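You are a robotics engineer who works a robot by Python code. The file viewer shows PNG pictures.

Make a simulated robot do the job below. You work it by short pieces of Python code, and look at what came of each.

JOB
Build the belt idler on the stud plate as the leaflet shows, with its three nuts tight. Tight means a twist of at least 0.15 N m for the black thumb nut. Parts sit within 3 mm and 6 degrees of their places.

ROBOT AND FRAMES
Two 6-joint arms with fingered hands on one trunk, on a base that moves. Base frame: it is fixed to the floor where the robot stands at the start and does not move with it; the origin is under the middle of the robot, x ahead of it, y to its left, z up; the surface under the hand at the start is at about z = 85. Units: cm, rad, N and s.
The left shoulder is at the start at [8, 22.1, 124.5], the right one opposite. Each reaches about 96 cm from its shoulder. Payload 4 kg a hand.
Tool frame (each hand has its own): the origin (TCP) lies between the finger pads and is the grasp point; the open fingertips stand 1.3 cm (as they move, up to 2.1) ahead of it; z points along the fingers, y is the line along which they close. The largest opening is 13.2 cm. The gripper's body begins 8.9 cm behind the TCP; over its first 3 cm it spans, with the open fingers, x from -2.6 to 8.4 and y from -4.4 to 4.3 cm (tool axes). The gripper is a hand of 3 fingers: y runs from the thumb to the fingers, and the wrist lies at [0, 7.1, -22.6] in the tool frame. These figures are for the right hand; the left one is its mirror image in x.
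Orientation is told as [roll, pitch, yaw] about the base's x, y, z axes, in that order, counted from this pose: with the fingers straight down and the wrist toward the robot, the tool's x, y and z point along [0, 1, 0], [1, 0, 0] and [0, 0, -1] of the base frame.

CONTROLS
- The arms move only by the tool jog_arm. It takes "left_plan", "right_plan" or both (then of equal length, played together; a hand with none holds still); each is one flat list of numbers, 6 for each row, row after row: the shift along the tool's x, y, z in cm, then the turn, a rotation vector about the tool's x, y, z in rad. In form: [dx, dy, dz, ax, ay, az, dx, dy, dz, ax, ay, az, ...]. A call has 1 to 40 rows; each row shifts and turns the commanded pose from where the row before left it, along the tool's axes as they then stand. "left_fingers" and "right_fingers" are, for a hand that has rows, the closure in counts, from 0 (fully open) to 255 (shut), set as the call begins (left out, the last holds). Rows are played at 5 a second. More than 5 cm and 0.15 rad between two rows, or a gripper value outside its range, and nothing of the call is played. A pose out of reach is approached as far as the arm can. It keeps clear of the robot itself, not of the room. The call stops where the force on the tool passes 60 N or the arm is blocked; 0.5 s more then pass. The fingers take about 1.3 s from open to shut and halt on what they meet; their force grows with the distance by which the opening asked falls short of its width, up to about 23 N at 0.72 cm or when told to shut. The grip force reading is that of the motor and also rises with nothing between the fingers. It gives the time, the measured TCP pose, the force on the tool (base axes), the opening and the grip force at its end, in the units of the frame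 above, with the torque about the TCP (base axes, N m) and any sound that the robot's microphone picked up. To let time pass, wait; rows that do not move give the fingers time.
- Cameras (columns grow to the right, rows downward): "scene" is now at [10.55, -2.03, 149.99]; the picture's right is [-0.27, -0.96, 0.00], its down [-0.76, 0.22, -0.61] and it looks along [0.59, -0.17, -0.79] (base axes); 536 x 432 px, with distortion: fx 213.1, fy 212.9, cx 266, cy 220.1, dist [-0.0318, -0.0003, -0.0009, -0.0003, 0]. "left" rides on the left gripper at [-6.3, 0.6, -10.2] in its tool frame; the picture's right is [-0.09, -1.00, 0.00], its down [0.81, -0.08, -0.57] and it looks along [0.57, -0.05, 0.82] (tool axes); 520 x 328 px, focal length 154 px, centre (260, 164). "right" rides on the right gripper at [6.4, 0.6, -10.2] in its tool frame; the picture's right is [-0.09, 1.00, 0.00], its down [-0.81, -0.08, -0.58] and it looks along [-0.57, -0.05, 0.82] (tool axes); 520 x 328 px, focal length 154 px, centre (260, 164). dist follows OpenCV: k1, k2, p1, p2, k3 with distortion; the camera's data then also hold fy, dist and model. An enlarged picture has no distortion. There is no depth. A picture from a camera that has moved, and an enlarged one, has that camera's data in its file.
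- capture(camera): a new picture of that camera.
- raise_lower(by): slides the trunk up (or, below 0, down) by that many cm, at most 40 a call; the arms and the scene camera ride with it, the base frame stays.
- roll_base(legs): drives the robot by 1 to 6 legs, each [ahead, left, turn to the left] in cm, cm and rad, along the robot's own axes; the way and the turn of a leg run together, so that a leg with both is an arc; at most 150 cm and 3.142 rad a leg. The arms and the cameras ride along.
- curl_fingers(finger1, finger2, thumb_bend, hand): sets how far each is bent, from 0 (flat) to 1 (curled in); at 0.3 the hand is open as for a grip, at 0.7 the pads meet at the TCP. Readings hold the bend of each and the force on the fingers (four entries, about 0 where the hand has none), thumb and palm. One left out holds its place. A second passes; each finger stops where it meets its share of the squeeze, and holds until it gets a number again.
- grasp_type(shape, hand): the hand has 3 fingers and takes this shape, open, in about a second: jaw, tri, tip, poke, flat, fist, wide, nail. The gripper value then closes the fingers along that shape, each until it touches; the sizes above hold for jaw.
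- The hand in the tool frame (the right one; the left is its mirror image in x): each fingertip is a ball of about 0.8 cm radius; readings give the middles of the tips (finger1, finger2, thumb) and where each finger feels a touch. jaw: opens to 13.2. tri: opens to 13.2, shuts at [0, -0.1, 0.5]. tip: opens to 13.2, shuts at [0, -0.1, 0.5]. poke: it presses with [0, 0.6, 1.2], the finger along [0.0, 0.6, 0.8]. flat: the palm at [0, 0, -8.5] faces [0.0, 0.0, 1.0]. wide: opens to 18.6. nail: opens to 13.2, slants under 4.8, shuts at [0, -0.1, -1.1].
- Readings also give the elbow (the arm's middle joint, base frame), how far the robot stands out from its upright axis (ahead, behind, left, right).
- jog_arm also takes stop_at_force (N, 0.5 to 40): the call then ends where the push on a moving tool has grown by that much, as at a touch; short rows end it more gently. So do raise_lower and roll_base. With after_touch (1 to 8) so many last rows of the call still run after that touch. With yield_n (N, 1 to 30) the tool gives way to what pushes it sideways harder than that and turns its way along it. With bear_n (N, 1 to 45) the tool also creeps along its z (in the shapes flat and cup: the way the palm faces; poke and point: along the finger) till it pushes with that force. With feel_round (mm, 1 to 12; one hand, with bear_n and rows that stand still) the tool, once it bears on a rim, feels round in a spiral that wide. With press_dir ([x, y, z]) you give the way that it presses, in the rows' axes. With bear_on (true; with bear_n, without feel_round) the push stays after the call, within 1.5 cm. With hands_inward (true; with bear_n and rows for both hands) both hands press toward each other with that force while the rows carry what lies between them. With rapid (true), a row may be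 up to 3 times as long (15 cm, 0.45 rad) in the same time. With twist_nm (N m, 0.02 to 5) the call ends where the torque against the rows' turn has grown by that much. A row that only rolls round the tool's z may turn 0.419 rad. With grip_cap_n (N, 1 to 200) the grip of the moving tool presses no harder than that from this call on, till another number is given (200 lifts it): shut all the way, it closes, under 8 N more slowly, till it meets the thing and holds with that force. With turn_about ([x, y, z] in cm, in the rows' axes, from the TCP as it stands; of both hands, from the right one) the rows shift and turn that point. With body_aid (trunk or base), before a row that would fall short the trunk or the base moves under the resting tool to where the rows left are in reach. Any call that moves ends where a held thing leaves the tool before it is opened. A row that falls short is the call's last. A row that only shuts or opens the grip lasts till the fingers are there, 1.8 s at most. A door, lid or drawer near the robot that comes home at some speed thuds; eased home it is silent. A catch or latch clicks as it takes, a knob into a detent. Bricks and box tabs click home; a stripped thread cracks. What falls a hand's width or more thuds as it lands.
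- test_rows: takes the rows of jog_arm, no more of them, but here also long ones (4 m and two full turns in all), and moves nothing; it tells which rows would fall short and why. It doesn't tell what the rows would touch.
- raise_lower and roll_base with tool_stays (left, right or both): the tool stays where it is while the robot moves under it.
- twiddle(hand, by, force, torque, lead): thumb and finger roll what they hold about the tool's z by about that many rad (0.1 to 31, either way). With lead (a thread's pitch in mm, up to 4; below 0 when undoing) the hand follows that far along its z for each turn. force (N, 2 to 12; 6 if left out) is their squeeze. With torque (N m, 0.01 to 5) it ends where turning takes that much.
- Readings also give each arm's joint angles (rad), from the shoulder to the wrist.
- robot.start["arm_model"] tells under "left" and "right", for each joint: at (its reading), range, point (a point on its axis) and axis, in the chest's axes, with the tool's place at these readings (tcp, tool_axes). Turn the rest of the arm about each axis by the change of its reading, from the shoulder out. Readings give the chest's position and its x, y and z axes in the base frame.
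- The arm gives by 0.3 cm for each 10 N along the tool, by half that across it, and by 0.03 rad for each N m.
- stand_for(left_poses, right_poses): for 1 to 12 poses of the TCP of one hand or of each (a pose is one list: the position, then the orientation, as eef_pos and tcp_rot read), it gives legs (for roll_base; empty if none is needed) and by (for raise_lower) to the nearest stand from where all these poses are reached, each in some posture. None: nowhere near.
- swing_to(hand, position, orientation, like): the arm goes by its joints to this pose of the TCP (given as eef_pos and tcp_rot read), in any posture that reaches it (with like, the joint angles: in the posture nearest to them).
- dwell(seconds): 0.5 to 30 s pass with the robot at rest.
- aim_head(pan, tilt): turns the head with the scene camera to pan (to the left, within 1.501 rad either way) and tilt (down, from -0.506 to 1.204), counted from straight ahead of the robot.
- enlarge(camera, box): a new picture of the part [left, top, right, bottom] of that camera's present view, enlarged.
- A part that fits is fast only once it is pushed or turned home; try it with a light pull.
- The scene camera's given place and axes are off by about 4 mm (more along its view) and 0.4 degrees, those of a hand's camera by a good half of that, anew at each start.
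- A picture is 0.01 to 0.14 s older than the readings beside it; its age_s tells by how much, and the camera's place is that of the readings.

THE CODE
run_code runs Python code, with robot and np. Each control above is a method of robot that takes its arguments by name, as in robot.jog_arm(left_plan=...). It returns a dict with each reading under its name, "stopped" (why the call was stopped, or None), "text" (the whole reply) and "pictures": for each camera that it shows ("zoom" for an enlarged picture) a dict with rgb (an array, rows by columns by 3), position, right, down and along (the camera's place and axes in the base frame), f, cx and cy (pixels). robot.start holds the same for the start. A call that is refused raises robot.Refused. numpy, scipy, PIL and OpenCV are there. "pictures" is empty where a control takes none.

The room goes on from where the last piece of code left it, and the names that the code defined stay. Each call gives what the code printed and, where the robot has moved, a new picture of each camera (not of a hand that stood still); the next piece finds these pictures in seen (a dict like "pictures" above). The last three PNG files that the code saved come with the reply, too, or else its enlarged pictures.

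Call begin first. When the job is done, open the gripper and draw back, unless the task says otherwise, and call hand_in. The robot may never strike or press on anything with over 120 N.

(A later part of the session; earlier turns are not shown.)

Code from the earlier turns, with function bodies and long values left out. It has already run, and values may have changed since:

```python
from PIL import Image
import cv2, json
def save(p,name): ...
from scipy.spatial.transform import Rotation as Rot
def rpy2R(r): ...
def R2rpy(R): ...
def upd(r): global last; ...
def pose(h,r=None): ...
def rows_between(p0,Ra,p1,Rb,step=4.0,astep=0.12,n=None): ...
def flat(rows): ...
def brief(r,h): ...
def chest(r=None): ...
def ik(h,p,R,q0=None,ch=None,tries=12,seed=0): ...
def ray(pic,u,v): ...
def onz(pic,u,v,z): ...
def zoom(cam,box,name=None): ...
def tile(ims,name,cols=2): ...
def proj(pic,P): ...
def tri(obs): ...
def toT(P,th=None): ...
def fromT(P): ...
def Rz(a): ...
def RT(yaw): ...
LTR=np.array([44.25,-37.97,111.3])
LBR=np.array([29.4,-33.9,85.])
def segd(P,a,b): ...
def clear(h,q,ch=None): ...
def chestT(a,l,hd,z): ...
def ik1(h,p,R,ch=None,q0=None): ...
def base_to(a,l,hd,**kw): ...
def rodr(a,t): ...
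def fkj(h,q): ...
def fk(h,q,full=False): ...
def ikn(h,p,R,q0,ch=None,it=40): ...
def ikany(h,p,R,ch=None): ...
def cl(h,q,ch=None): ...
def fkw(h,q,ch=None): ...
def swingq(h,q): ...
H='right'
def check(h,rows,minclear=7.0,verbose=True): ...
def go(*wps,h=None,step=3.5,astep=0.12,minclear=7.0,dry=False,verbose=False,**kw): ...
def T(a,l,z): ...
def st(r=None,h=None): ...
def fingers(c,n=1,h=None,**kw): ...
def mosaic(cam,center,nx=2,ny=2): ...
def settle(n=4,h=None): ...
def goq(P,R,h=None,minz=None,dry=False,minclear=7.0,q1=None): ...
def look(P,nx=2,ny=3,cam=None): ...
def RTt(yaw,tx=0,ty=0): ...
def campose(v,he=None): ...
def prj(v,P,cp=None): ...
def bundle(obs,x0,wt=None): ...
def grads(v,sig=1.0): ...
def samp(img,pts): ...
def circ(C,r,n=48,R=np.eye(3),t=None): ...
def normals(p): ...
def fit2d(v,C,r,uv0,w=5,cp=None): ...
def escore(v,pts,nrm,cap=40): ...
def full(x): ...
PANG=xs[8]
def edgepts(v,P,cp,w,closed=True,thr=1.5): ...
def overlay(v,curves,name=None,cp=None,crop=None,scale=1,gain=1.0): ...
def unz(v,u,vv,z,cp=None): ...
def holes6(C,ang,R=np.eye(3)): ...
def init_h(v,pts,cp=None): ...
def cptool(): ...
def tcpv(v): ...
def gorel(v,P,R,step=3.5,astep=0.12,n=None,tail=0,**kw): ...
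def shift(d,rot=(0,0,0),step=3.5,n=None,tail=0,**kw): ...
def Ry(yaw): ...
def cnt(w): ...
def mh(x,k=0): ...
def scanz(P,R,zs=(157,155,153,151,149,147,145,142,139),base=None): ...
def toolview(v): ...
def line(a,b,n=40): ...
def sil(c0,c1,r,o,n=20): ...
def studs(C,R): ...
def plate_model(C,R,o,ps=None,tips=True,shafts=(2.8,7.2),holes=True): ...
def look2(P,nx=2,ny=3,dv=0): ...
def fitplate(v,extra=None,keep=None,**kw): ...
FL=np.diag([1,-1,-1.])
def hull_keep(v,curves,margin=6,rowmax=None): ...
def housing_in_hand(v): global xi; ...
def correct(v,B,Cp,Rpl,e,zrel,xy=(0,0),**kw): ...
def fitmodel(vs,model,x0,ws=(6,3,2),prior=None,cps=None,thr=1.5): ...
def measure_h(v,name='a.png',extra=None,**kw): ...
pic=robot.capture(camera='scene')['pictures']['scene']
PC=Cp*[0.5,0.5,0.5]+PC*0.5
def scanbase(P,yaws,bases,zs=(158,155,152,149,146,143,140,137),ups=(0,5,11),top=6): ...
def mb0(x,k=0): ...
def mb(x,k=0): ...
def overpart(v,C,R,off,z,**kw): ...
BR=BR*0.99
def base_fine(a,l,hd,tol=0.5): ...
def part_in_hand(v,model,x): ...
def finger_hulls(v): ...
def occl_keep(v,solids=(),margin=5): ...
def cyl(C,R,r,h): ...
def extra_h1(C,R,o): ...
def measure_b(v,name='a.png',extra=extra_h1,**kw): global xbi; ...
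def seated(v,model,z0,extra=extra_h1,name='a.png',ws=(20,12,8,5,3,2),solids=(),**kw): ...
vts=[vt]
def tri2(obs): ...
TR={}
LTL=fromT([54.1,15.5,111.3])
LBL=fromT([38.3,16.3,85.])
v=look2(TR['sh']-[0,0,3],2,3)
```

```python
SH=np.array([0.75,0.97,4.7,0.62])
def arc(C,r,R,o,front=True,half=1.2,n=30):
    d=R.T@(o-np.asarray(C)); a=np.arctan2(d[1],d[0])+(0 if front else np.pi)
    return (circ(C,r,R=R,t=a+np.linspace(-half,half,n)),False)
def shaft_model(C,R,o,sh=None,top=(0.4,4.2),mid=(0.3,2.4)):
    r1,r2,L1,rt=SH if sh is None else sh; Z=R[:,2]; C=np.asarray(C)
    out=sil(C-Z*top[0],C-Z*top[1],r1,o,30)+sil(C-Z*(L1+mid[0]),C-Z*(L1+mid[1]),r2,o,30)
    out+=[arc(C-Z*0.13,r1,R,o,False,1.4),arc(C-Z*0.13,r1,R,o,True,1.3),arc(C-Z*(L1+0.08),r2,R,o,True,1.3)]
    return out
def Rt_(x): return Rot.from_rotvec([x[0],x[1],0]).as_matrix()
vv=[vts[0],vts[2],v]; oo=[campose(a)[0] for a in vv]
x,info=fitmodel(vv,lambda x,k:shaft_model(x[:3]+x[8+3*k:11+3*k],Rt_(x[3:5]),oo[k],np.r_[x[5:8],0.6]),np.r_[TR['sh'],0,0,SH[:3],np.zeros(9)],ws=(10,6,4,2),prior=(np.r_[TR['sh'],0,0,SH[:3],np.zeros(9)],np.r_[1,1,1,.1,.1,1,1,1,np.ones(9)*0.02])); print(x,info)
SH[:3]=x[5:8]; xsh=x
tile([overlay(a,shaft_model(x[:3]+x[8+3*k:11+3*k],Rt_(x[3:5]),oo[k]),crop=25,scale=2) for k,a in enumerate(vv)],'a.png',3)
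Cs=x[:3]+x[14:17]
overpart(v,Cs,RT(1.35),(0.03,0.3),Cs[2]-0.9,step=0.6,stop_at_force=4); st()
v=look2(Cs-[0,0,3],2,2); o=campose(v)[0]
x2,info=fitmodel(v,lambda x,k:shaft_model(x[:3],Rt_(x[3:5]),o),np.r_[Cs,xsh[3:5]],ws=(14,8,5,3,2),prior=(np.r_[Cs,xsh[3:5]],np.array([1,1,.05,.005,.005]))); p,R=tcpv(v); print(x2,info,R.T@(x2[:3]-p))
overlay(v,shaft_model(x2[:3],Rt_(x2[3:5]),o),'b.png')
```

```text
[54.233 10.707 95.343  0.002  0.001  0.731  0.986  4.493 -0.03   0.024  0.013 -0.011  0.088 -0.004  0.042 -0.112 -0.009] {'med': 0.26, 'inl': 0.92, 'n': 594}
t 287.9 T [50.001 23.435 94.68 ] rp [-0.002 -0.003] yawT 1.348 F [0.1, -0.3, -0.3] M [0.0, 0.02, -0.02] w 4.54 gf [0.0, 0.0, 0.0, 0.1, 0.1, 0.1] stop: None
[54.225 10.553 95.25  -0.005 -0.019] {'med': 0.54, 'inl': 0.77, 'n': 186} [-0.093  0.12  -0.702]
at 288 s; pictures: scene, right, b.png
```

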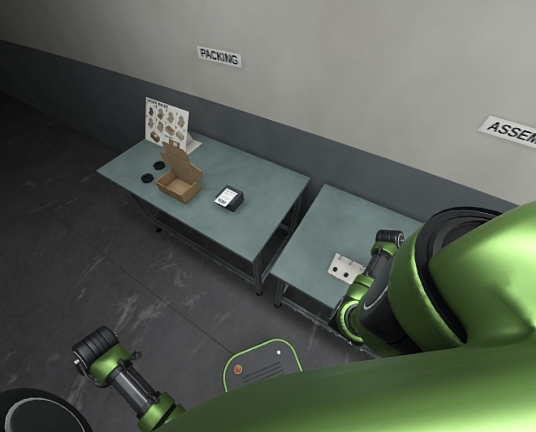

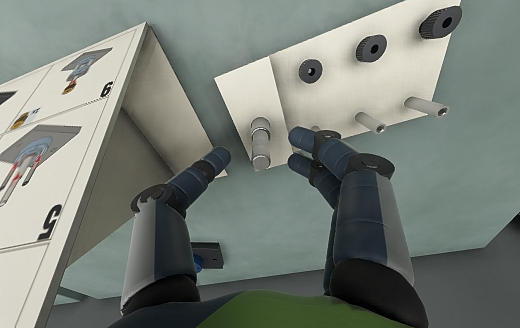

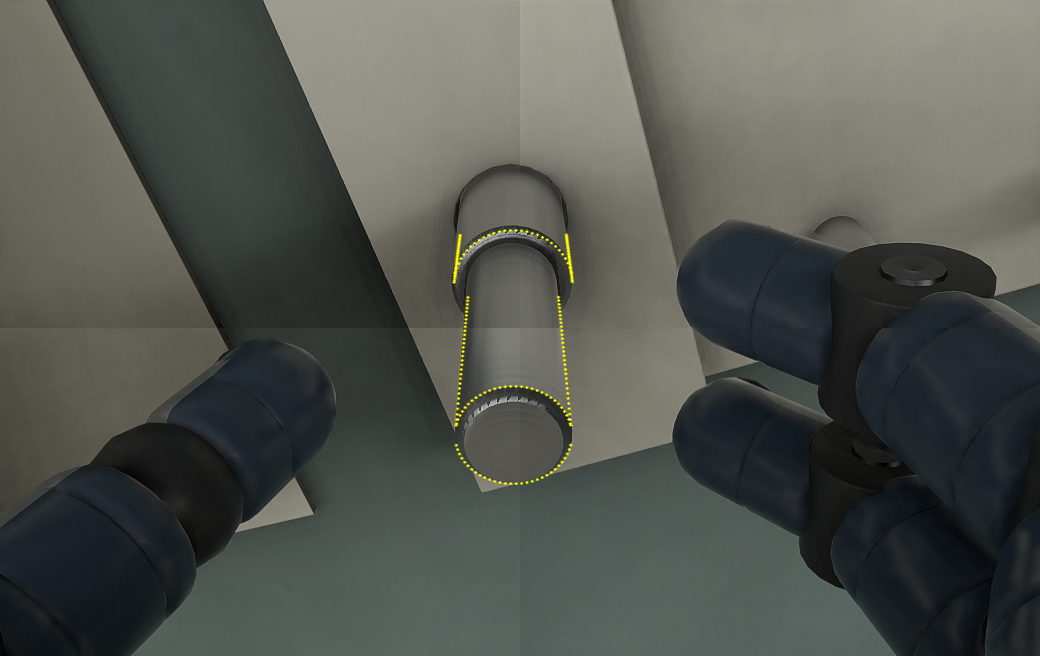

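```python
r=upd(robot.jog_arm(right_plan=[-0.1,-0.13,0.3,0,0,0,0,0,0,0,0,0])); st()
r=fingers(255,grip_cap_n=11); r=upd(robot.dwell(seconds=1.5)); st(); print(r['right_fingertips'],r.get('right_touch'))
vs0=look2(Cs-[0,0,3],2,2)
r=shift([0,0,4.2],step=0.3,stop_at_force=6); st()
vs1=look2(pose(H)[0]-[0,0,3],2,2); 
tile([vs0['rgb'][:,260:780],vs1['rgb'][:,260:780]],'a.png')
```

```text
t 289.1 T [50.029 23.195 94.38 ] rp [-0.002 -0.003] yawT 1.348 F [-0.2, 1.5, 0.4] M [0.05, -0.04, -0.04] w 4.54 gf [0.0, 0.0, 0.0, 0.0, 0.0, 0.0] stop: None
t 293.4 T [50.223 23.161 94.39 ] rp [-0.002 -0.003] yawT 1.348 F [0.0, -1.3, 0.0] M [0.02, -0.03, 0.01] w 0.5 gf [5.3, 5.9, 0.1, 0.1, 9.1, 0.0] stop: None
[[1.23, 0.81, 0.59], [-1.24, 1.04, 0.53], [-0.01, -1.02, 0.28]] [[0.61, 0.69, 0.56], [-0.67, 0.83, 0.49], [-0.06, -0.44, 0.44]]
t 297.4 T [50.182 23.161 98.54 ] rp [-0.002 -0.003] yawT 1.348 F [0.0, -0.2, -2.0] M [0.01, -0.01, 0.01] w 0.53 gf [5.6, 6.0, 0.0, 0.0, 8.9, 0.1] stop: None
at 298 s; pictures: scene, right, a.png
```

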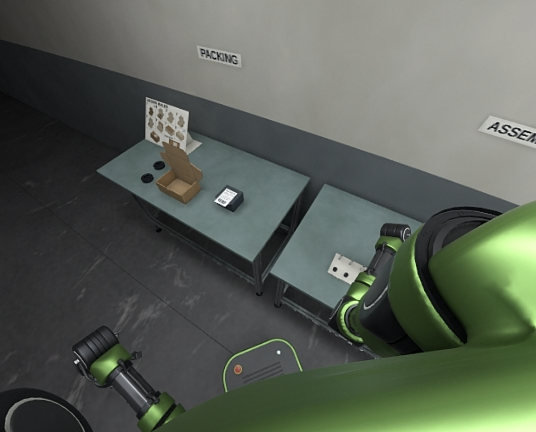

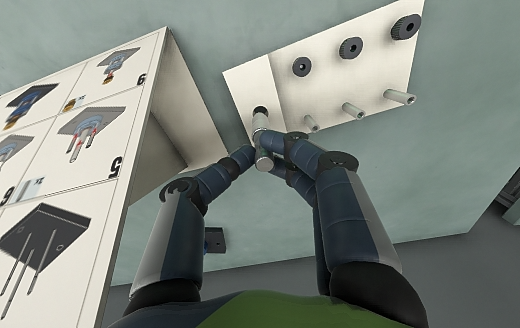

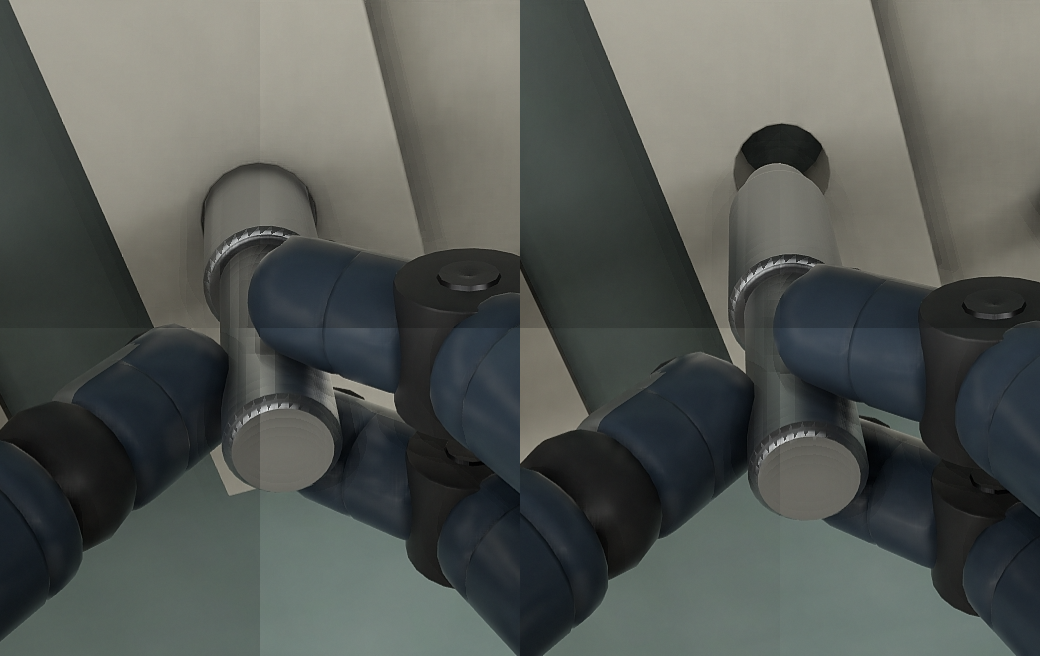

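```python
shift([0,0,2.5],step=0.6)
go((T(50,35,103),None),(T(48,58,104),RT(1.9)),step=2.0,verbose=True); st()
v=look2(pose(H)[0]-[0,0,3],2,2)
pic=robot.capture(camera='scene')['pictures']['scene']
vsc=mosaic('scene',proj(pic,pose(H)[0]-[0,0,3]),1,1)
save(v,'a.png'); Image.fromarray(cv2.resize(vsc['rgb'],None,fx=2,fy=2,interpolation=cv2.INTER_CUBIC)).save('b.png')
```

```text
row 6 IK fails [ 0.729  0.114  0.     1.707 -0.715 -2.007 -1.426] [ 50.  35. 103.]
check False {'up': 40.7, 'fore': 20.5, 'hand': 9.8, 'fing': 9.0, 'cam': 10.2} q [ 0.729  0.114  0.     1.707 -0.715 -2.007 -1.426]
Traceback (most recent call last):
  File "code60", line 3, in <module>
    go((T(50,35,103),None),(T(48,58,104),RT(1.9)),step=2.0,verbose=True); st()
    ~~^^^^^^^^^^^^^^^^^^^^^^^^^^^^^^^^^^^^^^^^^^^^^^^^^^^^^^^^^^^^^^^^^^
  File "code16", line 21, in go
    if not check(h,rows,minclear,verbose or dry): raise RuntimeError('path check failed')
                                                  ^^^^^^^^^^^^^^^^^^^^^^^^^^^^^^^^^^^^^^^
RuntimeError: path check failed
at 299 s; pictures: scene, right
```

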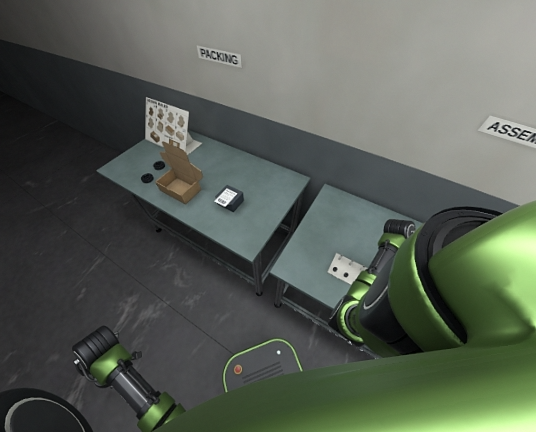

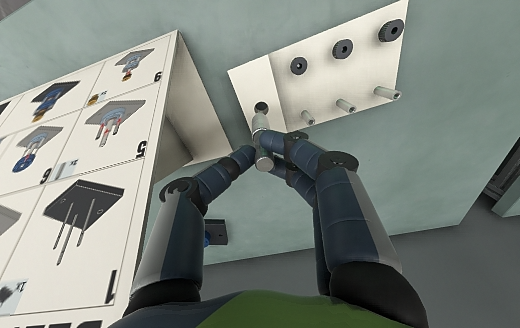

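```python
go((T(51,29,101.5),RT(1.6)),(T(52,38,102),RT(2.0)),(T(50,58,102),RT(2.5)),step=2.0,verbose=True); st()
v=look2(pose(H)[0]-[0,0,3],2,2)
pic=robot.capture(camera='scene')['pictures']['scene']
vsc=mosaic('scene',proj(pic,pose(H)[0]-[0,0,3]),1,1)
save(v,'a.png'); Image.fromarray(cv2.resize(vsc['rgb'],None,fx=2,fy=2,interpolation=cv2.INTER_CUBIC)).save('b.png')
```

```text
check True {'up': 40.8, 'fore': 20.4, 'hand': 9.5, 'fing': 8.8, 'cam': 9.9} q [ 0.225  0.163  0.     1.614 -0.673 -1.571 -1.895]
t 303.9 T [ 49.985  58.174 102.14 ] rp [ 0.003 -0.005] yawT 2.496 F [0.3, 0.5, -1.5] M [-0.04, 0.03, -0.02] w 0.53 gf [5.9, 6.4, 0.0, 0.0, 8.8, 0.1] stop: None
at 304 s; pictures: scene, right, a.png, b.png
```

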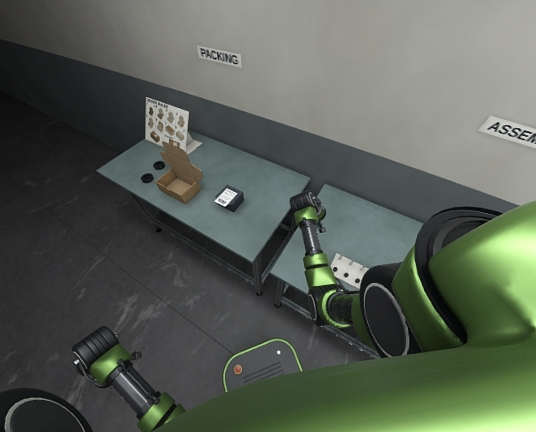

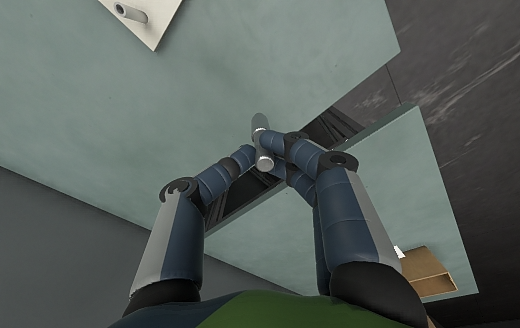

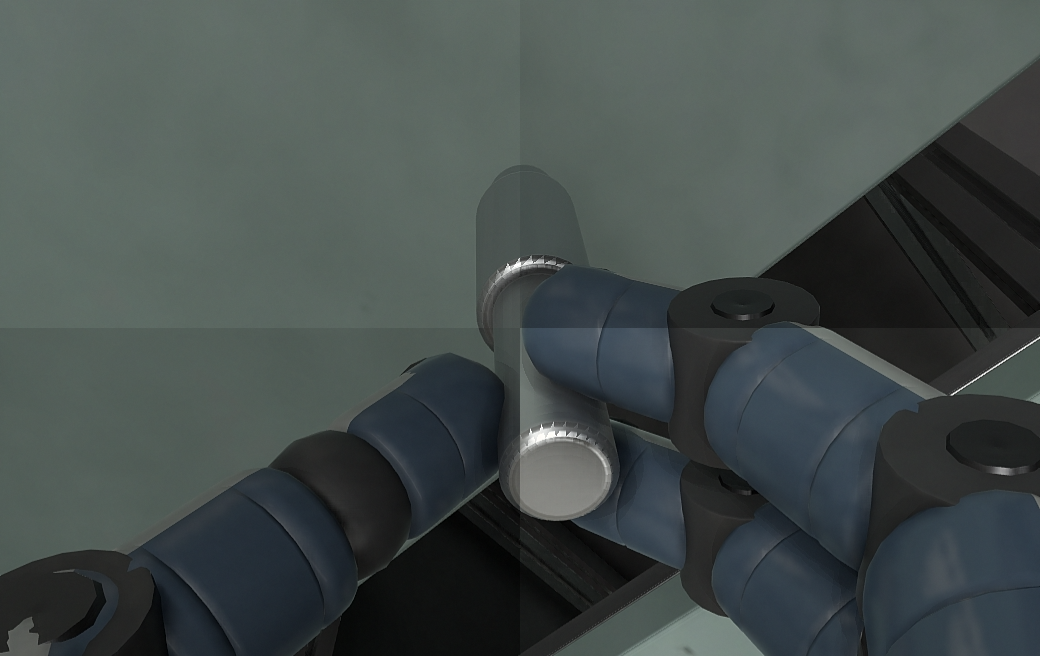

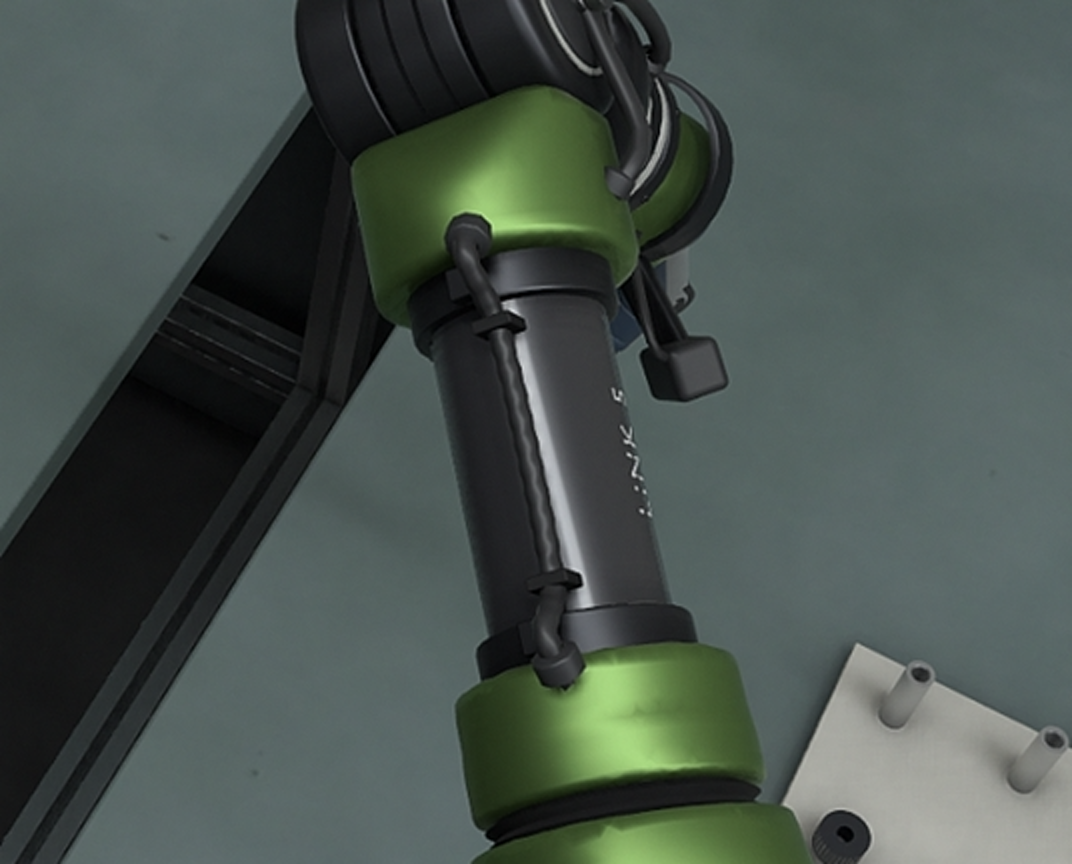

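```python
def crop_up(v,box,s=4,gain=1.0):
    im=v['rgb'][box[1]:box[3],box[0]:box[2]].astype(np.float32); lo,hi=np.percentile(im,[0.5,99.5]); im=np.clip((im-lo)/(hi-lo),0,1)**(1/gain)*255
    return cv2.resize(im.astype(np.uint8),None,fx=s,fy=s,interpolation=cv2.INTER_CUBIC)
# shape from the upright views: shoulder arc and top arcs
def shaft_model(C,R,o,sh=None,top=(0.4,4.2),mid=(0.3,2.4),bottom=None):
    r1,r2,L1,rt=SH if sh is None else sh; Z=R[:,2]; C=np.asarray(C)
    out=sil(C-Z*top[0],C-Z*top[1],r1,o,30)+sil(C-Z*(L1+mid[0]),C-Z*(L1+mid[1]),r2,o,30)
    out+=[arc(C-Z*0.13,r1,R,o,False,1.4),arc(C-Z*0.13,r1,R,o,True,1.3),arc(C-Z*(L1+0.08),r2,R,o,True,1.3)]
    if bottom is not None: out+=[arc(C-Z*bottom[0],r2,R,o,True,1.2),arc(C-Z*bottom[1],r1,R,o,True,0.6)]
    return out
k=2; ims=[overlay(vv[k],shaft_model(xsh[:3]+xsh[8+3*k:11+3*k],Rt_(xsh[3:5]),oo[k]),crop=25,scale=3)]
for a in (vs0,vs1,v):
    cp=toolview(a); o=cp[0]
    x,info=fitmodel(a,lambda x,k:shaft_model(x[:3],Rt_(x[3:5]),o,top=(0.3,0.9)),[0,-0.4,1.0,0.04,0],ws=(16,10,6,3,2),cps=cp); print(x,info)
    ims.append(overlay(a,shaft_model(x[:3],Rt_(x[3:5]),o,top=(0.3,0.9),bottom=(8.9,10.1)),cp=cp,crop=25,scale=2))
tile(ims,'a.png',4)
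```

```text
[ 0.048 -0.414  1.136  0.029  0.023] {'med': 0.27, 'inl': 0.85, 'n': 169}
[-0.382 -0.471  0.669  0.054 -0.057] {'med': 0.54, 'inl': 0.67, 'n': 169}
[ 0.054 -0.456  1.142  0.053  0.021] {'med': 0.2, 'inl': 0.95, 'n': 166}
at 304 s; pictures: a.png
```

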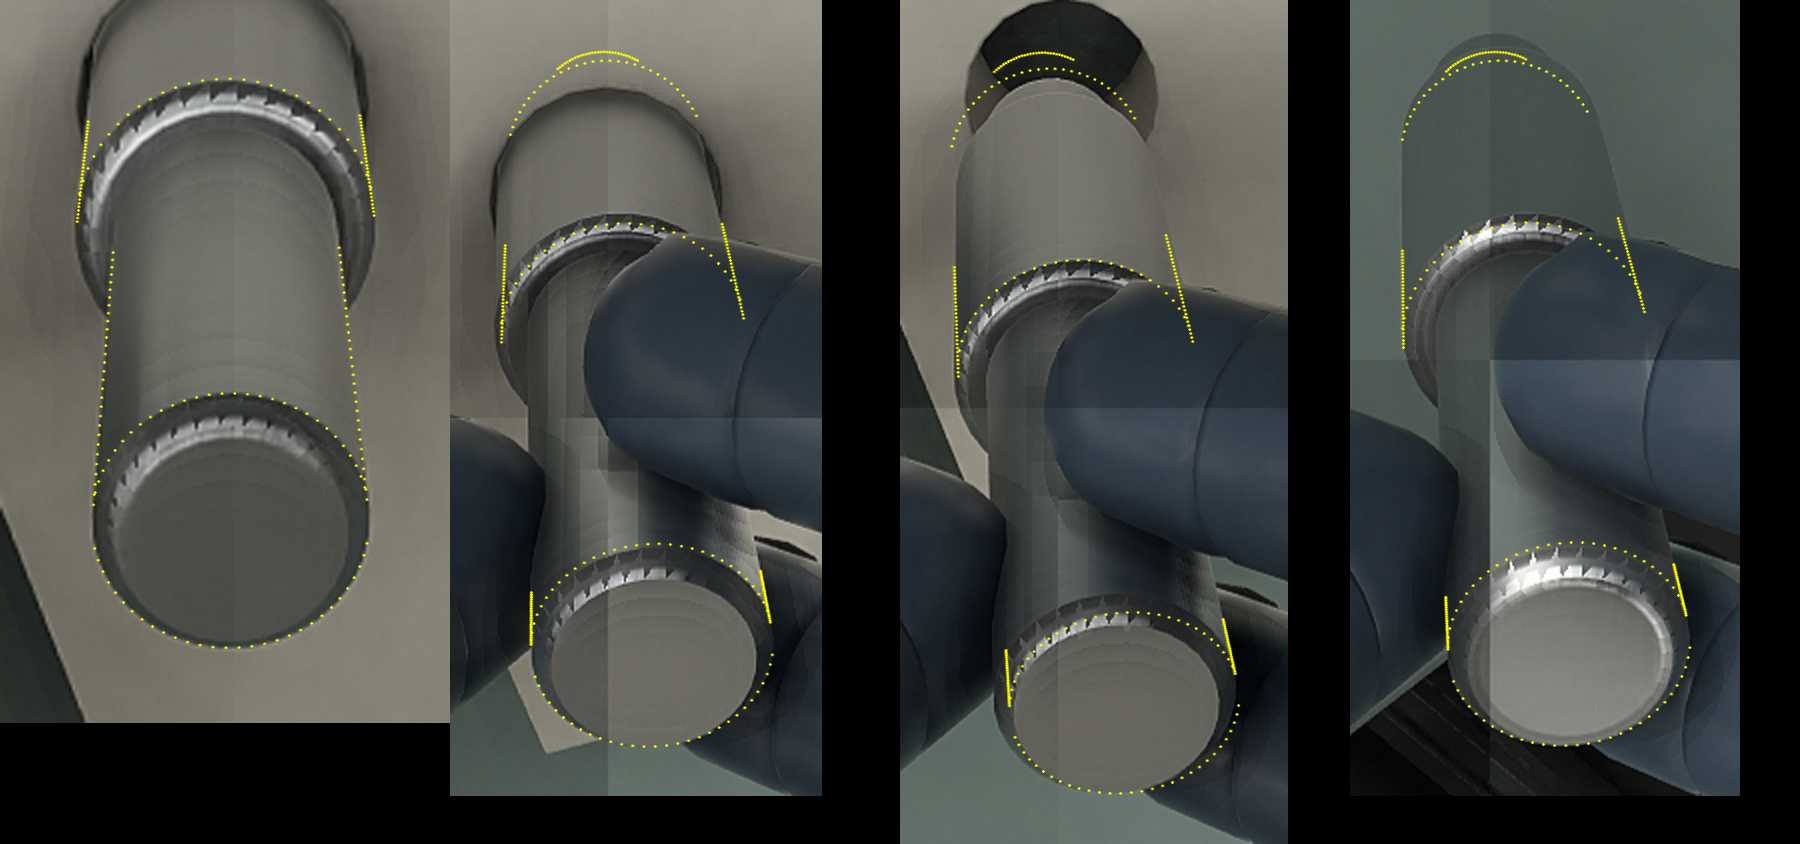

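```python
def msh(o): return lambda x,k=0:shaft_model(x[:3],Rt_(x[3:5]),o,top=(0.3,0.9),mid=(0.3,3.6),bottom=(8.85,10.15))
cp=toolview(v); xsi,info=fitmodel(v,msh(cp[0]),[0.054,-0.456,1.142,0.053,0.002],ws=(3,2),cps=cp); print(xsi,info)
o1=overlay(v,msh(cp[0])(xsi),cp=cp,crop=25,scale=2)
go((T(66,42,106.5),RT(1.7)),step=2.0,verbose=True)
base_to(0.5,42,0.9); base_to(0.5,-5.3,0.9); base_fine(1.1,-5.3,0.9)
go(([PC[0],PC[1],106.0],RT(1.7)),step=1.5,verbose=True); st()
LSH=10.25
H1b=np.array([0.041,-0.015,2.51])
def extra_h1b(C,R,o): return extra_h1(C,R,o)[:-1]+[(circ(C+R@H1b,r_,60,R),True) for r_ in BR]
def measure_s(v,name='a.png',**kw):
    global xsi
    cp=toolview(v); xsi,info=fitmodel(v,msh(cp[0]),xsi,ws=(4,3,2),cps=cp,prior=(xsi.copy(),np.array([.05,.05,.05,.02,.01])))
    p,R=tcpv(v); C=p+R@FL@xsi[:3]; Rb=R@FL@Rt_(xsi[3:5])
    Cp,Rpl,mod,x,info2=fitplate(v,keep=occl_keep(v,[cyl(C,Rb,1.0,LSH)]),extra=extra_h1b,**kw)
    B=C-LSH*Rb[:,2]; rel=Rpl.T@(B-Cp); z=Rpl.T@Rb[:,2]; e=np.array([-z[1],z[0],0])
    print('hand',xsi,info,'plate',x,info2); print('shaft end in plate frame',rel,'tilt',e)
    overlay(v,mod+shaft_model(C,Rb,campose(v)[0],top=(0.3,0.9),mid=(0.3,3.6),bottom=(8.85,10.15)),name,gain=1.3)
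    return B,Rb,Cp,Rpl,rel,e
v=look2(pose(H)[0],2,3,-28); B,Rb,Cp,Rpl,rel,e=measure_s(v,shafts=(4,7.2))
Image.fromarray(o1).save('b.png')
```

```text
[ 0.074 -0.455  1.176  0.049  0.005] {'med': 0.25, 'inl': 0.95, 'n': 239}
check True {'up': 37.1, 'fore': 33.1, 'hand': 29.5, 'fing': 29.0, 'cam': 26.8} q [ 0.649  0.538  0.     1.191 -0.709 -1.771 -1.579]
base [ 0.413 41.601] 0.901 None
base [ 0.301 -5.477] 0.904 None
base [ 1.142 -5.671] 0.9 None
check True {'up': 17.7, 'fore': 13.8, 'hand': 26.0, 'fing': 25.6, 'cam': 19.9} q [ 0.636  0.518  0.     1.213 -0.71  -1.78  -1.569]
t 314.9 T [ 78.746  -5.139 105.97 ] rp [-0.003  0.   ] yawT 1.702 F [-0.2, 0.6, -1.5] M [0.0, -0.02, 0.03] w 0.54 gf [6.3, 6.8, 0.0, 0.1, 8.9, 0.1] stop: None
hand [ 0.072 -0.473  1.173  0.052  0.005] {'med': 0.26, 'inl': 0.93, 'n': 235} plate [ 0.078 -0.069  0.048 -0.001 -0.001  0.001] {'med': 0.45, 'inl': 0.88, 'n': 749}
shaft end in plate frame [ 0.093 -0.065 10.185] tilt [ 0.03  -0.042  0.   ]
at 315 s; pictures: scene, right, left, a.png, b.png
```

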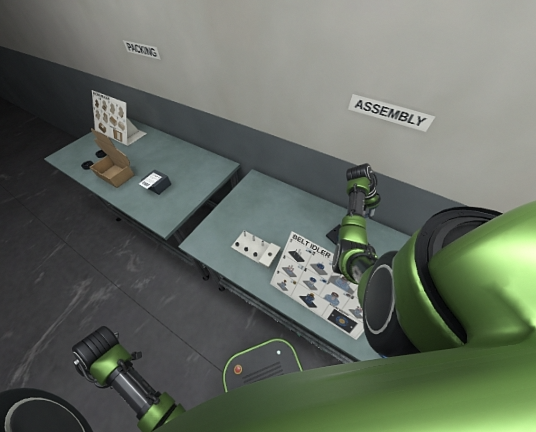

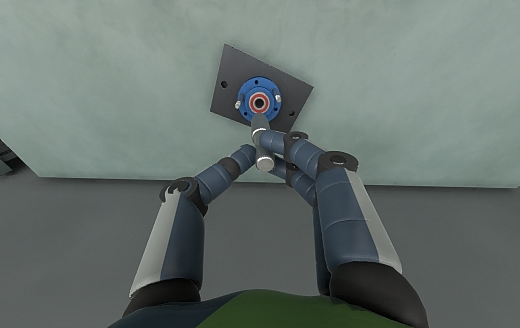

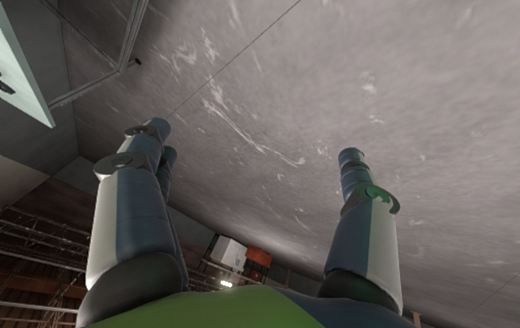

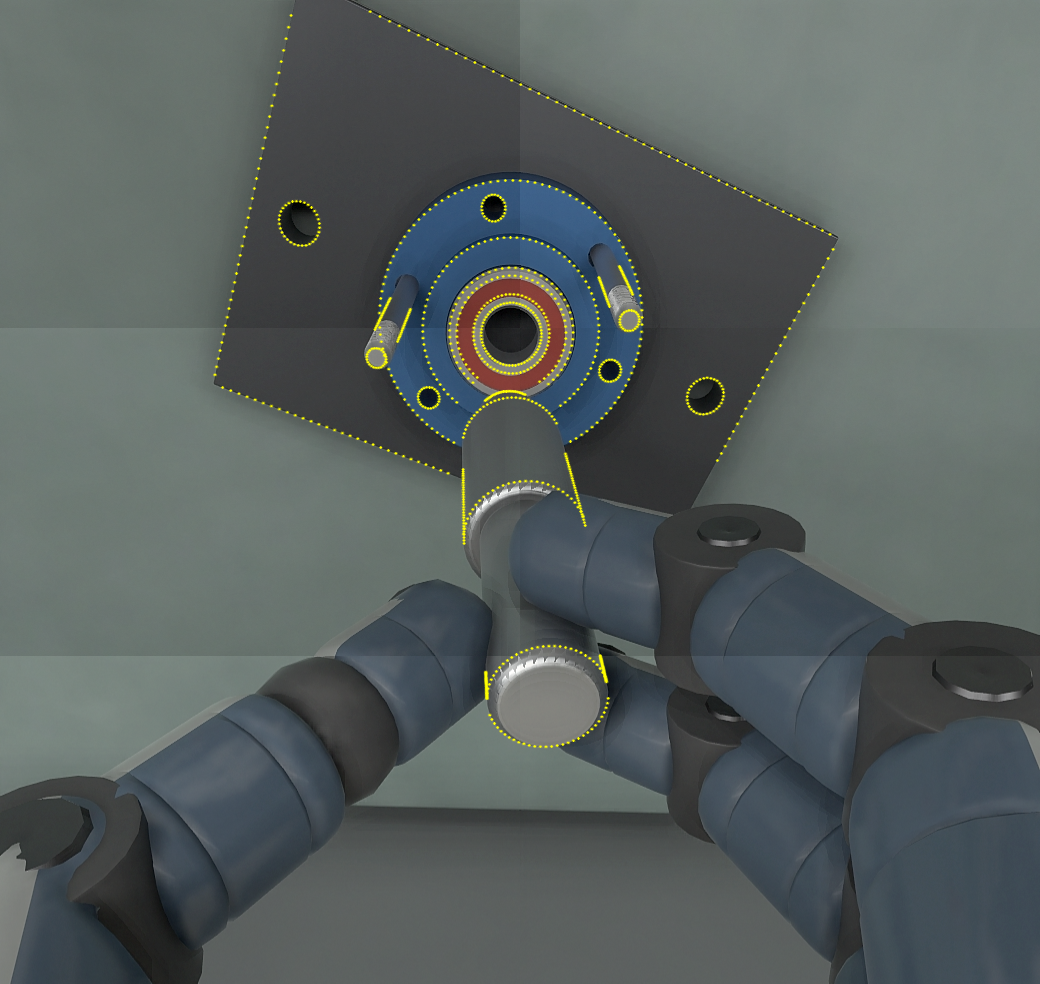

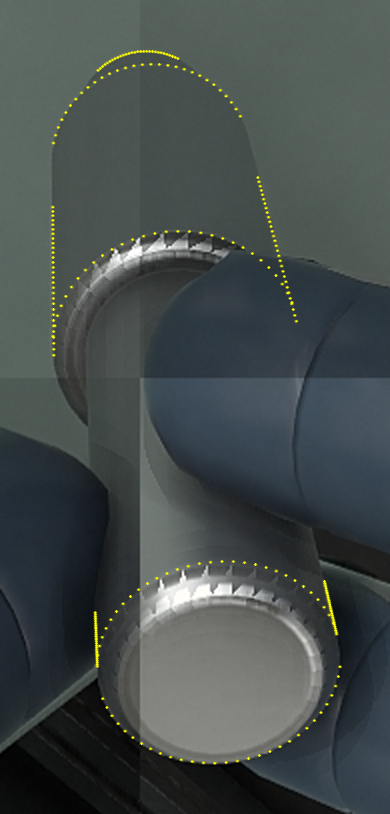

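```python
r=correct(v,B,Cp,Rpl,e,3.3,xy=H1b[:2],step=0.6,stop_at_force=3); st()
v=look2(pose(H)[0],2,3,-28); B,Rb,Cp,Rpl,rel,e=measure_s(v,shafts=(4,7.2))
r=correct(v,B,Cp,Rpl,e*0.5,2.8,xy=H1b[:2],step=0.15,stop_at_force=3); st()
v=look2(pose(H)[0],2,3,-28); B,Rb,Cp,Rpl,rel,e=measure_s(v,shafts=(4,7.2))
if np.linalg.norm(rel[:2]-H1b[:2])<0.13:
    r=correct(v,B,Cp,Rpl,e*0,0.8,xy=(H1b[:2]*0.7+rel[:2]*0.3),step=0.1,stop_at_force=3); st()
    v=look2(pose(H)[0],2,3,-28); B,Rb,Cp,Rpl,rel,e=measure_s(v,shafts=(4,7.2)); st()
```

```text
t 318.7 T [78.645 -5.565 99.25 ] rp [ 0.005 -0.047] yawT 1.703 F [-0.2, 0.0, -0.9] M [0.0, 0.02, 0.0] w 0.54 gf [6.5, 6.8, 0.0, 0.0, 8.7, 0.0] stop: None
hand [ 0.071 -0.486  1.167  0.059  0.005] {'med': 0.26, 'inl': 0.9, 'n': 240} plate [ 0.118  0.135  0.068  0.    -0.     0.001] {'med': 0.49, 'inl': 0.86, 'n': 606}
shaft end in plate frame [ 0.101 -0.021  3.383] tilt [ 0.005 -0.006  0.   ]
t 320.5 T [78.803 -5.454 98.63 ] rp [ 0.006 -0.059] yawT 1.704 F [-0.7, 0.9, -2.0] M [0.01, -0.01, -0.01] w 0.54 gf [6.5, 6.8, 0.0, 0.1, 8.8, 0.1] stop: None
hand [ 0.075 -0.489  1.169  0.06   0.006] {'med': 0.28, 'inl': 0.91, 'n': 242} plate [ 0.055 -0.011  0.001  0.    -0.     0.003] {'med': 0.57, 'inl': 0.79, 'n': 571}
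shaft end in plate frame [-0.019 -0.049  2.763] tilt [-0.001 -0.002  0.   ]
STOPPED stopped in row 18 (right hand): the force on the tool changed by as much as was asked; the commanded pose now lies on the row's line, as far along as the tool got
t 325.1 T [78.808 -5.391 97.11 ] rp [ 0.007 -0.059] yawT 1.704 F [0.0, 0.1, -0.1] M [-0.03, 0.01, -0.01] w 0.55 gf [6.9, 7.3, 0.0, 0.0, 9.7, 0.0] stop: stopped in row 18 (right hand): the force on the tool changed by as much as was asked; the commanded pose now lies on the row's line, as far along as the tool got
hand [ 0.086 -0.503  1.188  0.066  0.006] {'med': 0.25, 'inl': 0.83, 'n': 217} plate [ 0.001 -0.096  0.2    0.    -0.     0.004] {'med': 0.53, 'inl': 0.74, 'n': 510}
shaft end in plate frame [ 0.108 -0.033  1.353] tilt [ 0.004 -0.009  0.   ]
t 325.6 T [78.789 -5.396 97.11 ] rp [ 0.007 -0.059] yawT 1.704 F [1.0, -0.5, -0.8] M [-0.01, 0.0, 0.0] w 0.55 gf [7.0, 7.4, 0.0, 0.1, 9.6, 0.0] stop: None
at 326 s; pictures: scene, right, a.png
```

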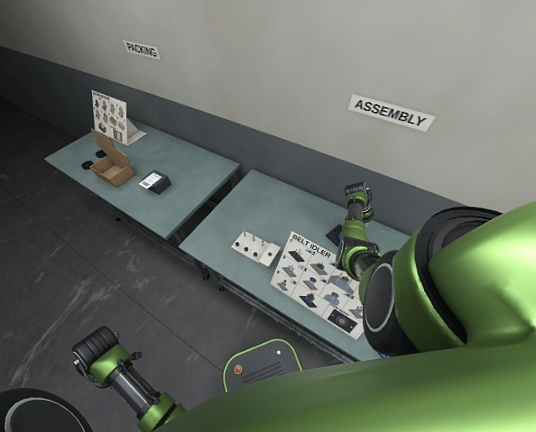

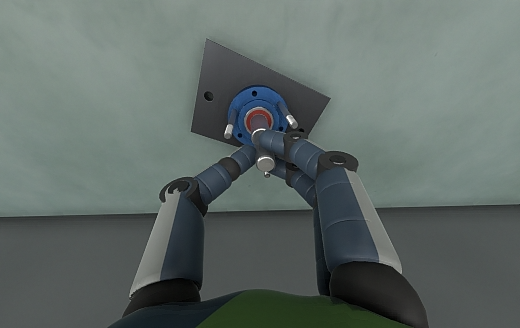

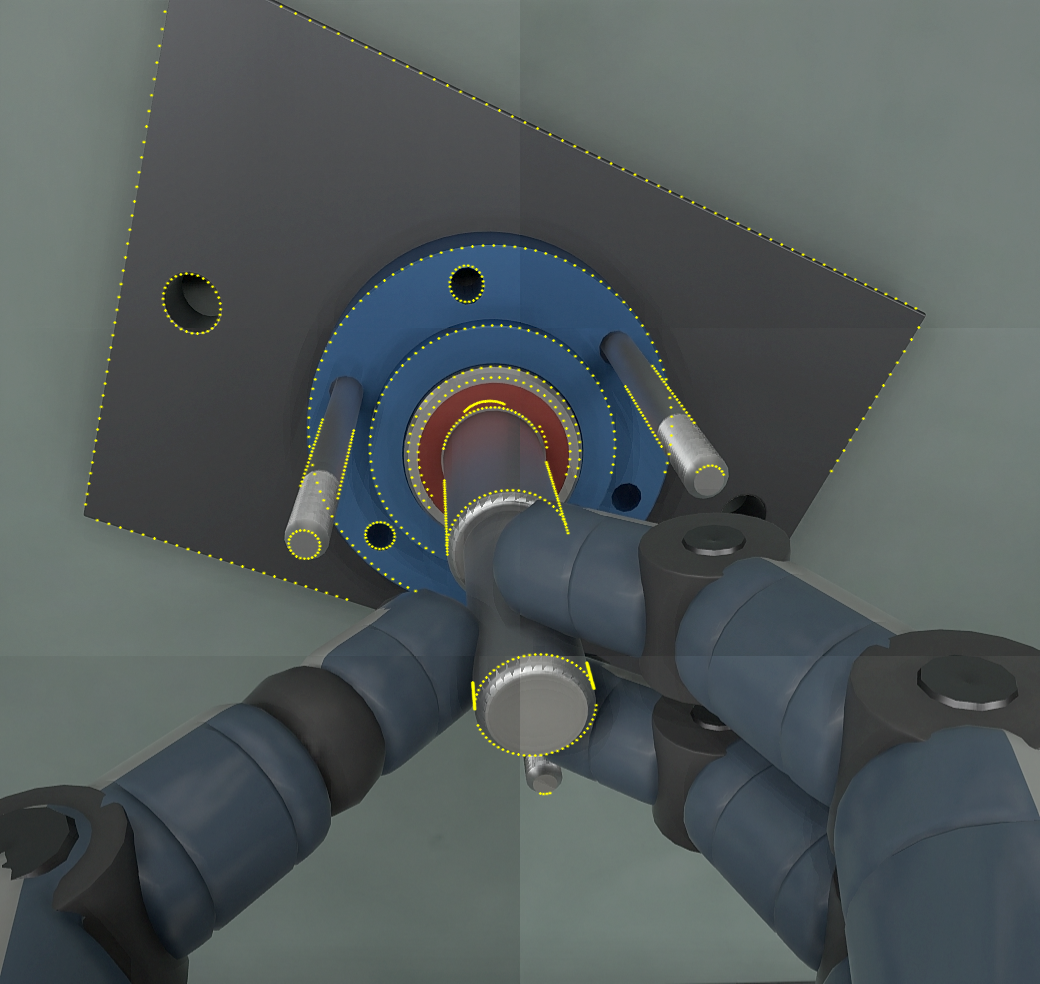

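```python
r=fingers(cnt(5.0)); st()
r=shift([0,0,3.5],step=0.7); go((None,RT(1.7))); st()
v=look2(PC+[0,0,6],2,3); vchk=[v]
Cp,Rpl,mod,x,info2=fitplate(v,keep=occl_keep(v,[cyl(PC+[0,0,11.5],np.eye(3),1.0,9)]),extra=extra_h1b,shafts=(4,7.2)); o=campose(v)[0]
x0=np.r_[Cp+[0,0,11.5],0,0]
xx,info=fitmodel(v,lambda x,k:shaft_model(x[:3],Rt_(x[3:5]),o,mid=(0.3,3.8)),x0,ws=(14,8,5,3,2)); print(x,info2,Rpl.T@(xx[:3]-Cp),xx[3:],info)
overlay(v,mod+shaft_model(xx[:3],Rt_(xx[3:5]),o,mid=(0.3,3.8),bottom=(8.85,8.85)),'a.png',gain=1.3)
```

```text
t 326.6 T [78.636 -5.526 97.09 ] rp [ 0.007 -0.059] yawT 1.704 F [-0.1, -0.1, -1.1] M [0.0, 0.01, 0.02] w 5.0 gf [0.0, 0.1, 0.0, 0.0, 0.0, 0.0] stop: None
t 329.0 T [ 78.905  -5.532 100.59 ] rp [-0.001  0.005] yawT 1.698 F [0.4, 0.1, 0.5] M [-0.04, 0.01, 0.02] w 5.01 gf [0.1, 0.0, 0.0, 0.0, 0.0, 0.0] stop: None
[ 0.003 -0.092  0.021 -0.    -0.     0.001] {'med': 0.5, 'inl': 0.88, 'n': 663} [-0.142  0.29  10.853] [-0.016  0.015] {'med': 0.46, 'inl': 0.75, 'n': 158}
at 329 s; pictures: scene, right, a.png
```

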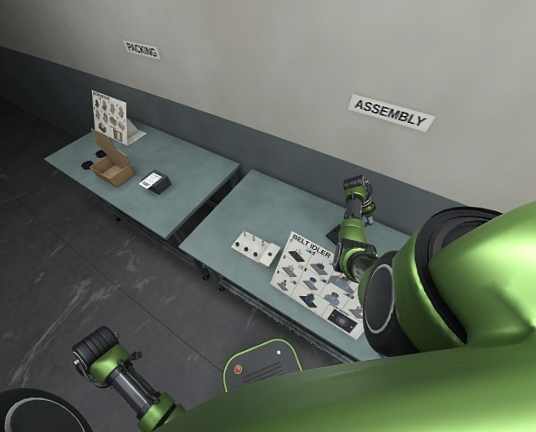

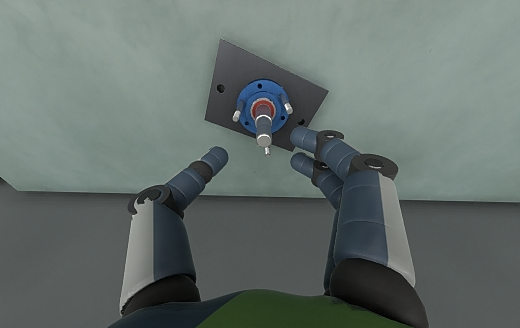

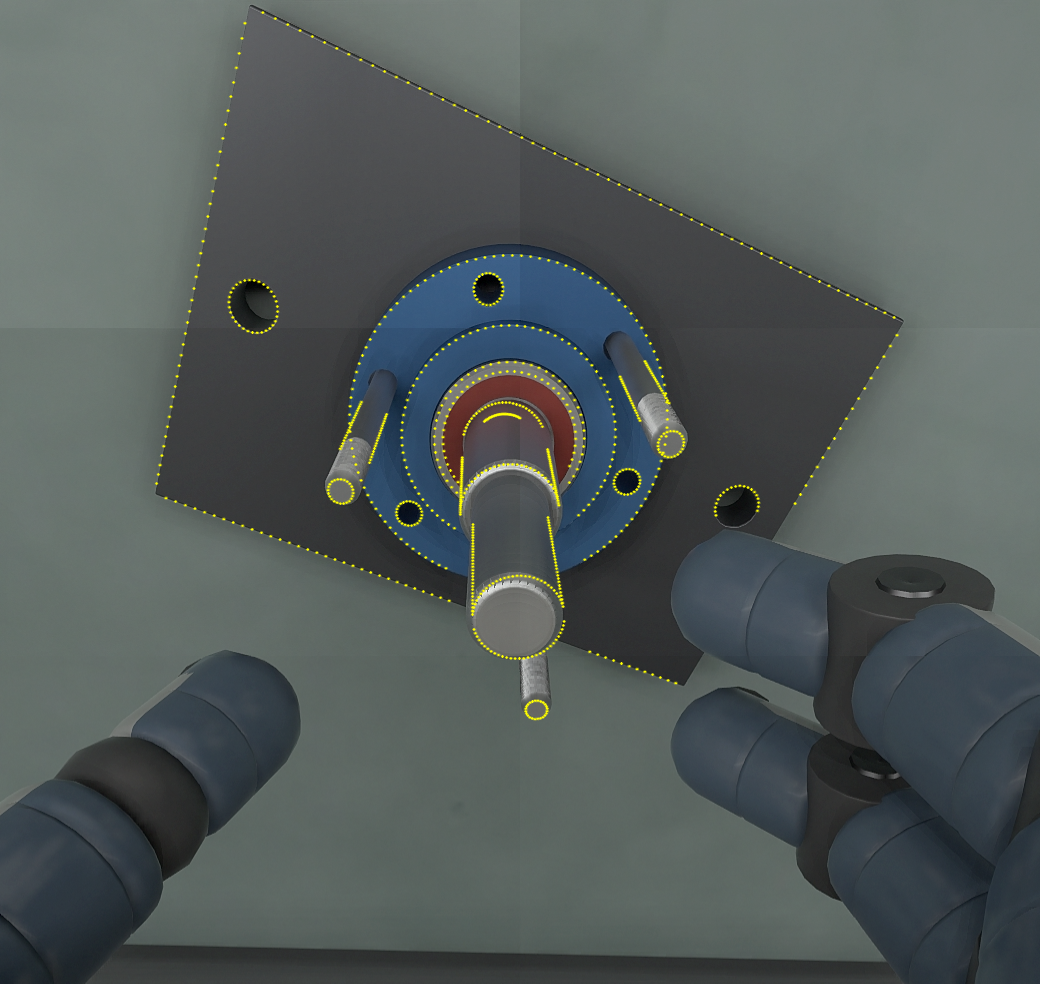

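```python
ST=studs(PC,Rz(PANG)); print([toT(s) for s in ST])
def stand(P,yaws,zs,al=(4.5,2.5,0.5),ls=(-15,-10,-5,0,5,10,15,20),trunk=(158,156,154,152,150),top=3,hd=0.9,q4min=0.48):
    out=[]
    for a in al:
        for l in ls:
            for z in trunk:
                ch=chestT(a,l,hd,z); qs=[]; q=None
                for yaw in yaws:
                    for zz in zs:
                        Pz=np.array([P[0],P[1],zz])
                        if q is None: q=ikany(H,Pz,RT(yaw),ch); ok=q is not None
                        else: q,ok=ikn(H,Pz,RT(yaw),q,ch)
                        if not ok or q[3]<q4min or abs(q[5])>1.95: ok=False; break
                        qs.append(q)
                    if not ok: break
                if not ok: continue
                c=[clear(H,q,ch) for q in qs]
                out.append((round(float(min(min(k['fore'],k['up']-2,k['hand']-1) for k in c)),1),a,l,z,qs[0],round(float(max(abs(q[5]) for q in qs)),2))); break
    out.sort(key=lambda t:-t[0])
    for o in out[:top]: print(o)
    return out
d2r=np.pi/180
for k,yw in ((1,65),(0,75),(0,-55),(2,-50)):
    print('stud',k,yw); stand(ST[k],[yw*d2r],(92.3,96,101))
print('tray'); stand(T(53.45,35.2,0),[50*d2r],(89.2,92,97),al=(-5,-10,-15),ls=(20,30,40),trunk=(158,),top=9)
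```

```text
[array([81.735, -4.62 , 86.7  ]), array([76.674, -2.789, 86.7  ]), array([77.619, -8.087, 86.7  ])]
stud 1 65
(11.5, 2.5, 20, 158, array([ 1.059,  0.606,  0.   ,  0.639, -0.67 , -1.493, -1.153]), 1.76)
(11.3, 2.5, 5, 158, array([ 0.788,  0.587,  0.   ,  0.672, -0.584, -1.656, -0.953]), 1.93)
(11.1, 2.5, 10, 158, array([ 0.878,  0.569,  0.   ,  0.704, -0.617, -1.619, -1.032]), 1.88)
stud 0 75
(14.0, 4.5, 10, 158, array([ 0.904,  0.689,  0.   ,  0.485, -0.68 , -1.427, -1.123]), 1.72)
(13.2, 4.5, 0, 156, array([ 0.729,  0.677,  0.   ,  0.573, -0.624, -1.586, -1.039]), 1.86)
(13.0, 4.5, 20, 156, array([ 1.078,  0.681,  0.   ,  0.567, -0.713, -1.379, -1.297]), 1.64)
stud 0 -55
(12.8, 4.5, -10, 154, array([ 0.779,  0.746,  0.   ,  0.508,  0.603, -1.62 ,  0.997]), 1.91)
(11.5, 4.5, -15, 152, array([ 0.697,  0.744,  0.   ,  0.574,  0.631, -1.627,  1.099]), 1.89)
stud 2 -50
(13.4, 4.5, -15, 158, array([ 0.738,  0.641,  0.   ,  0.574,  0.585, -1.613,  0.94 ]), 1.9)
(13.1, 2.5, -15, 156, array([ 0.743,  0.713,  0.   ,  0.505,  0.583, -1.618,  0.937]), 1.92)
tray
at 329 s; pictures: none, as the robot has not moved
```

```python
go((T(78,-4,104),RT(1.7)),right_fingers=cnt(3.2))
base_to(2.0,20,0.9); base_fine(2.5,20,0.9); st()
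YP=135*d2r
go((T(70,36,102),RT(2.0)),(T(53.44,40.67,95),RT(YP)),verbose=True); st()
v=look2(TR['sp1']-[0,0,1],2,2); save(v,'a.png')
```

```text
base [ 0.873 20.167] 0.901 None
base [ 3.3   19.973] 0.9 None
base [ 2.424 19.973] 0.895 None
t 335.4 T [ 78.982  21.195 104.09 ] rp [ 0.    -0.002] yawT 1.693 F [1.0, -0.5, 0.3] M [0.01, -0.03, 0.04] w 3.12 gf [0.0, 0.0, 0.0, 0.1, 0.1, 0.0] stop: None
check True {'up': 18.6, 'fore': 14.5, 'hand': 24.2, 'fing': 24.2, 'cam': 18.3} q [-0.043  0.077  0.     1.512 -0.692 -1.687 -1.463]
t 338.9 T [53.559 40.444 94.73 ] rp [-0.002 -0.003] yawT 2.352 F [0.1, -1.0, 0.1] M [-0.03, 0.03, -0.03] w 3.12 gf [0.0, 0.0, 0.0, 0.1, 0.1, 0.0] stop: None
at 339 s; pictures: scene, right, left, a.png
```

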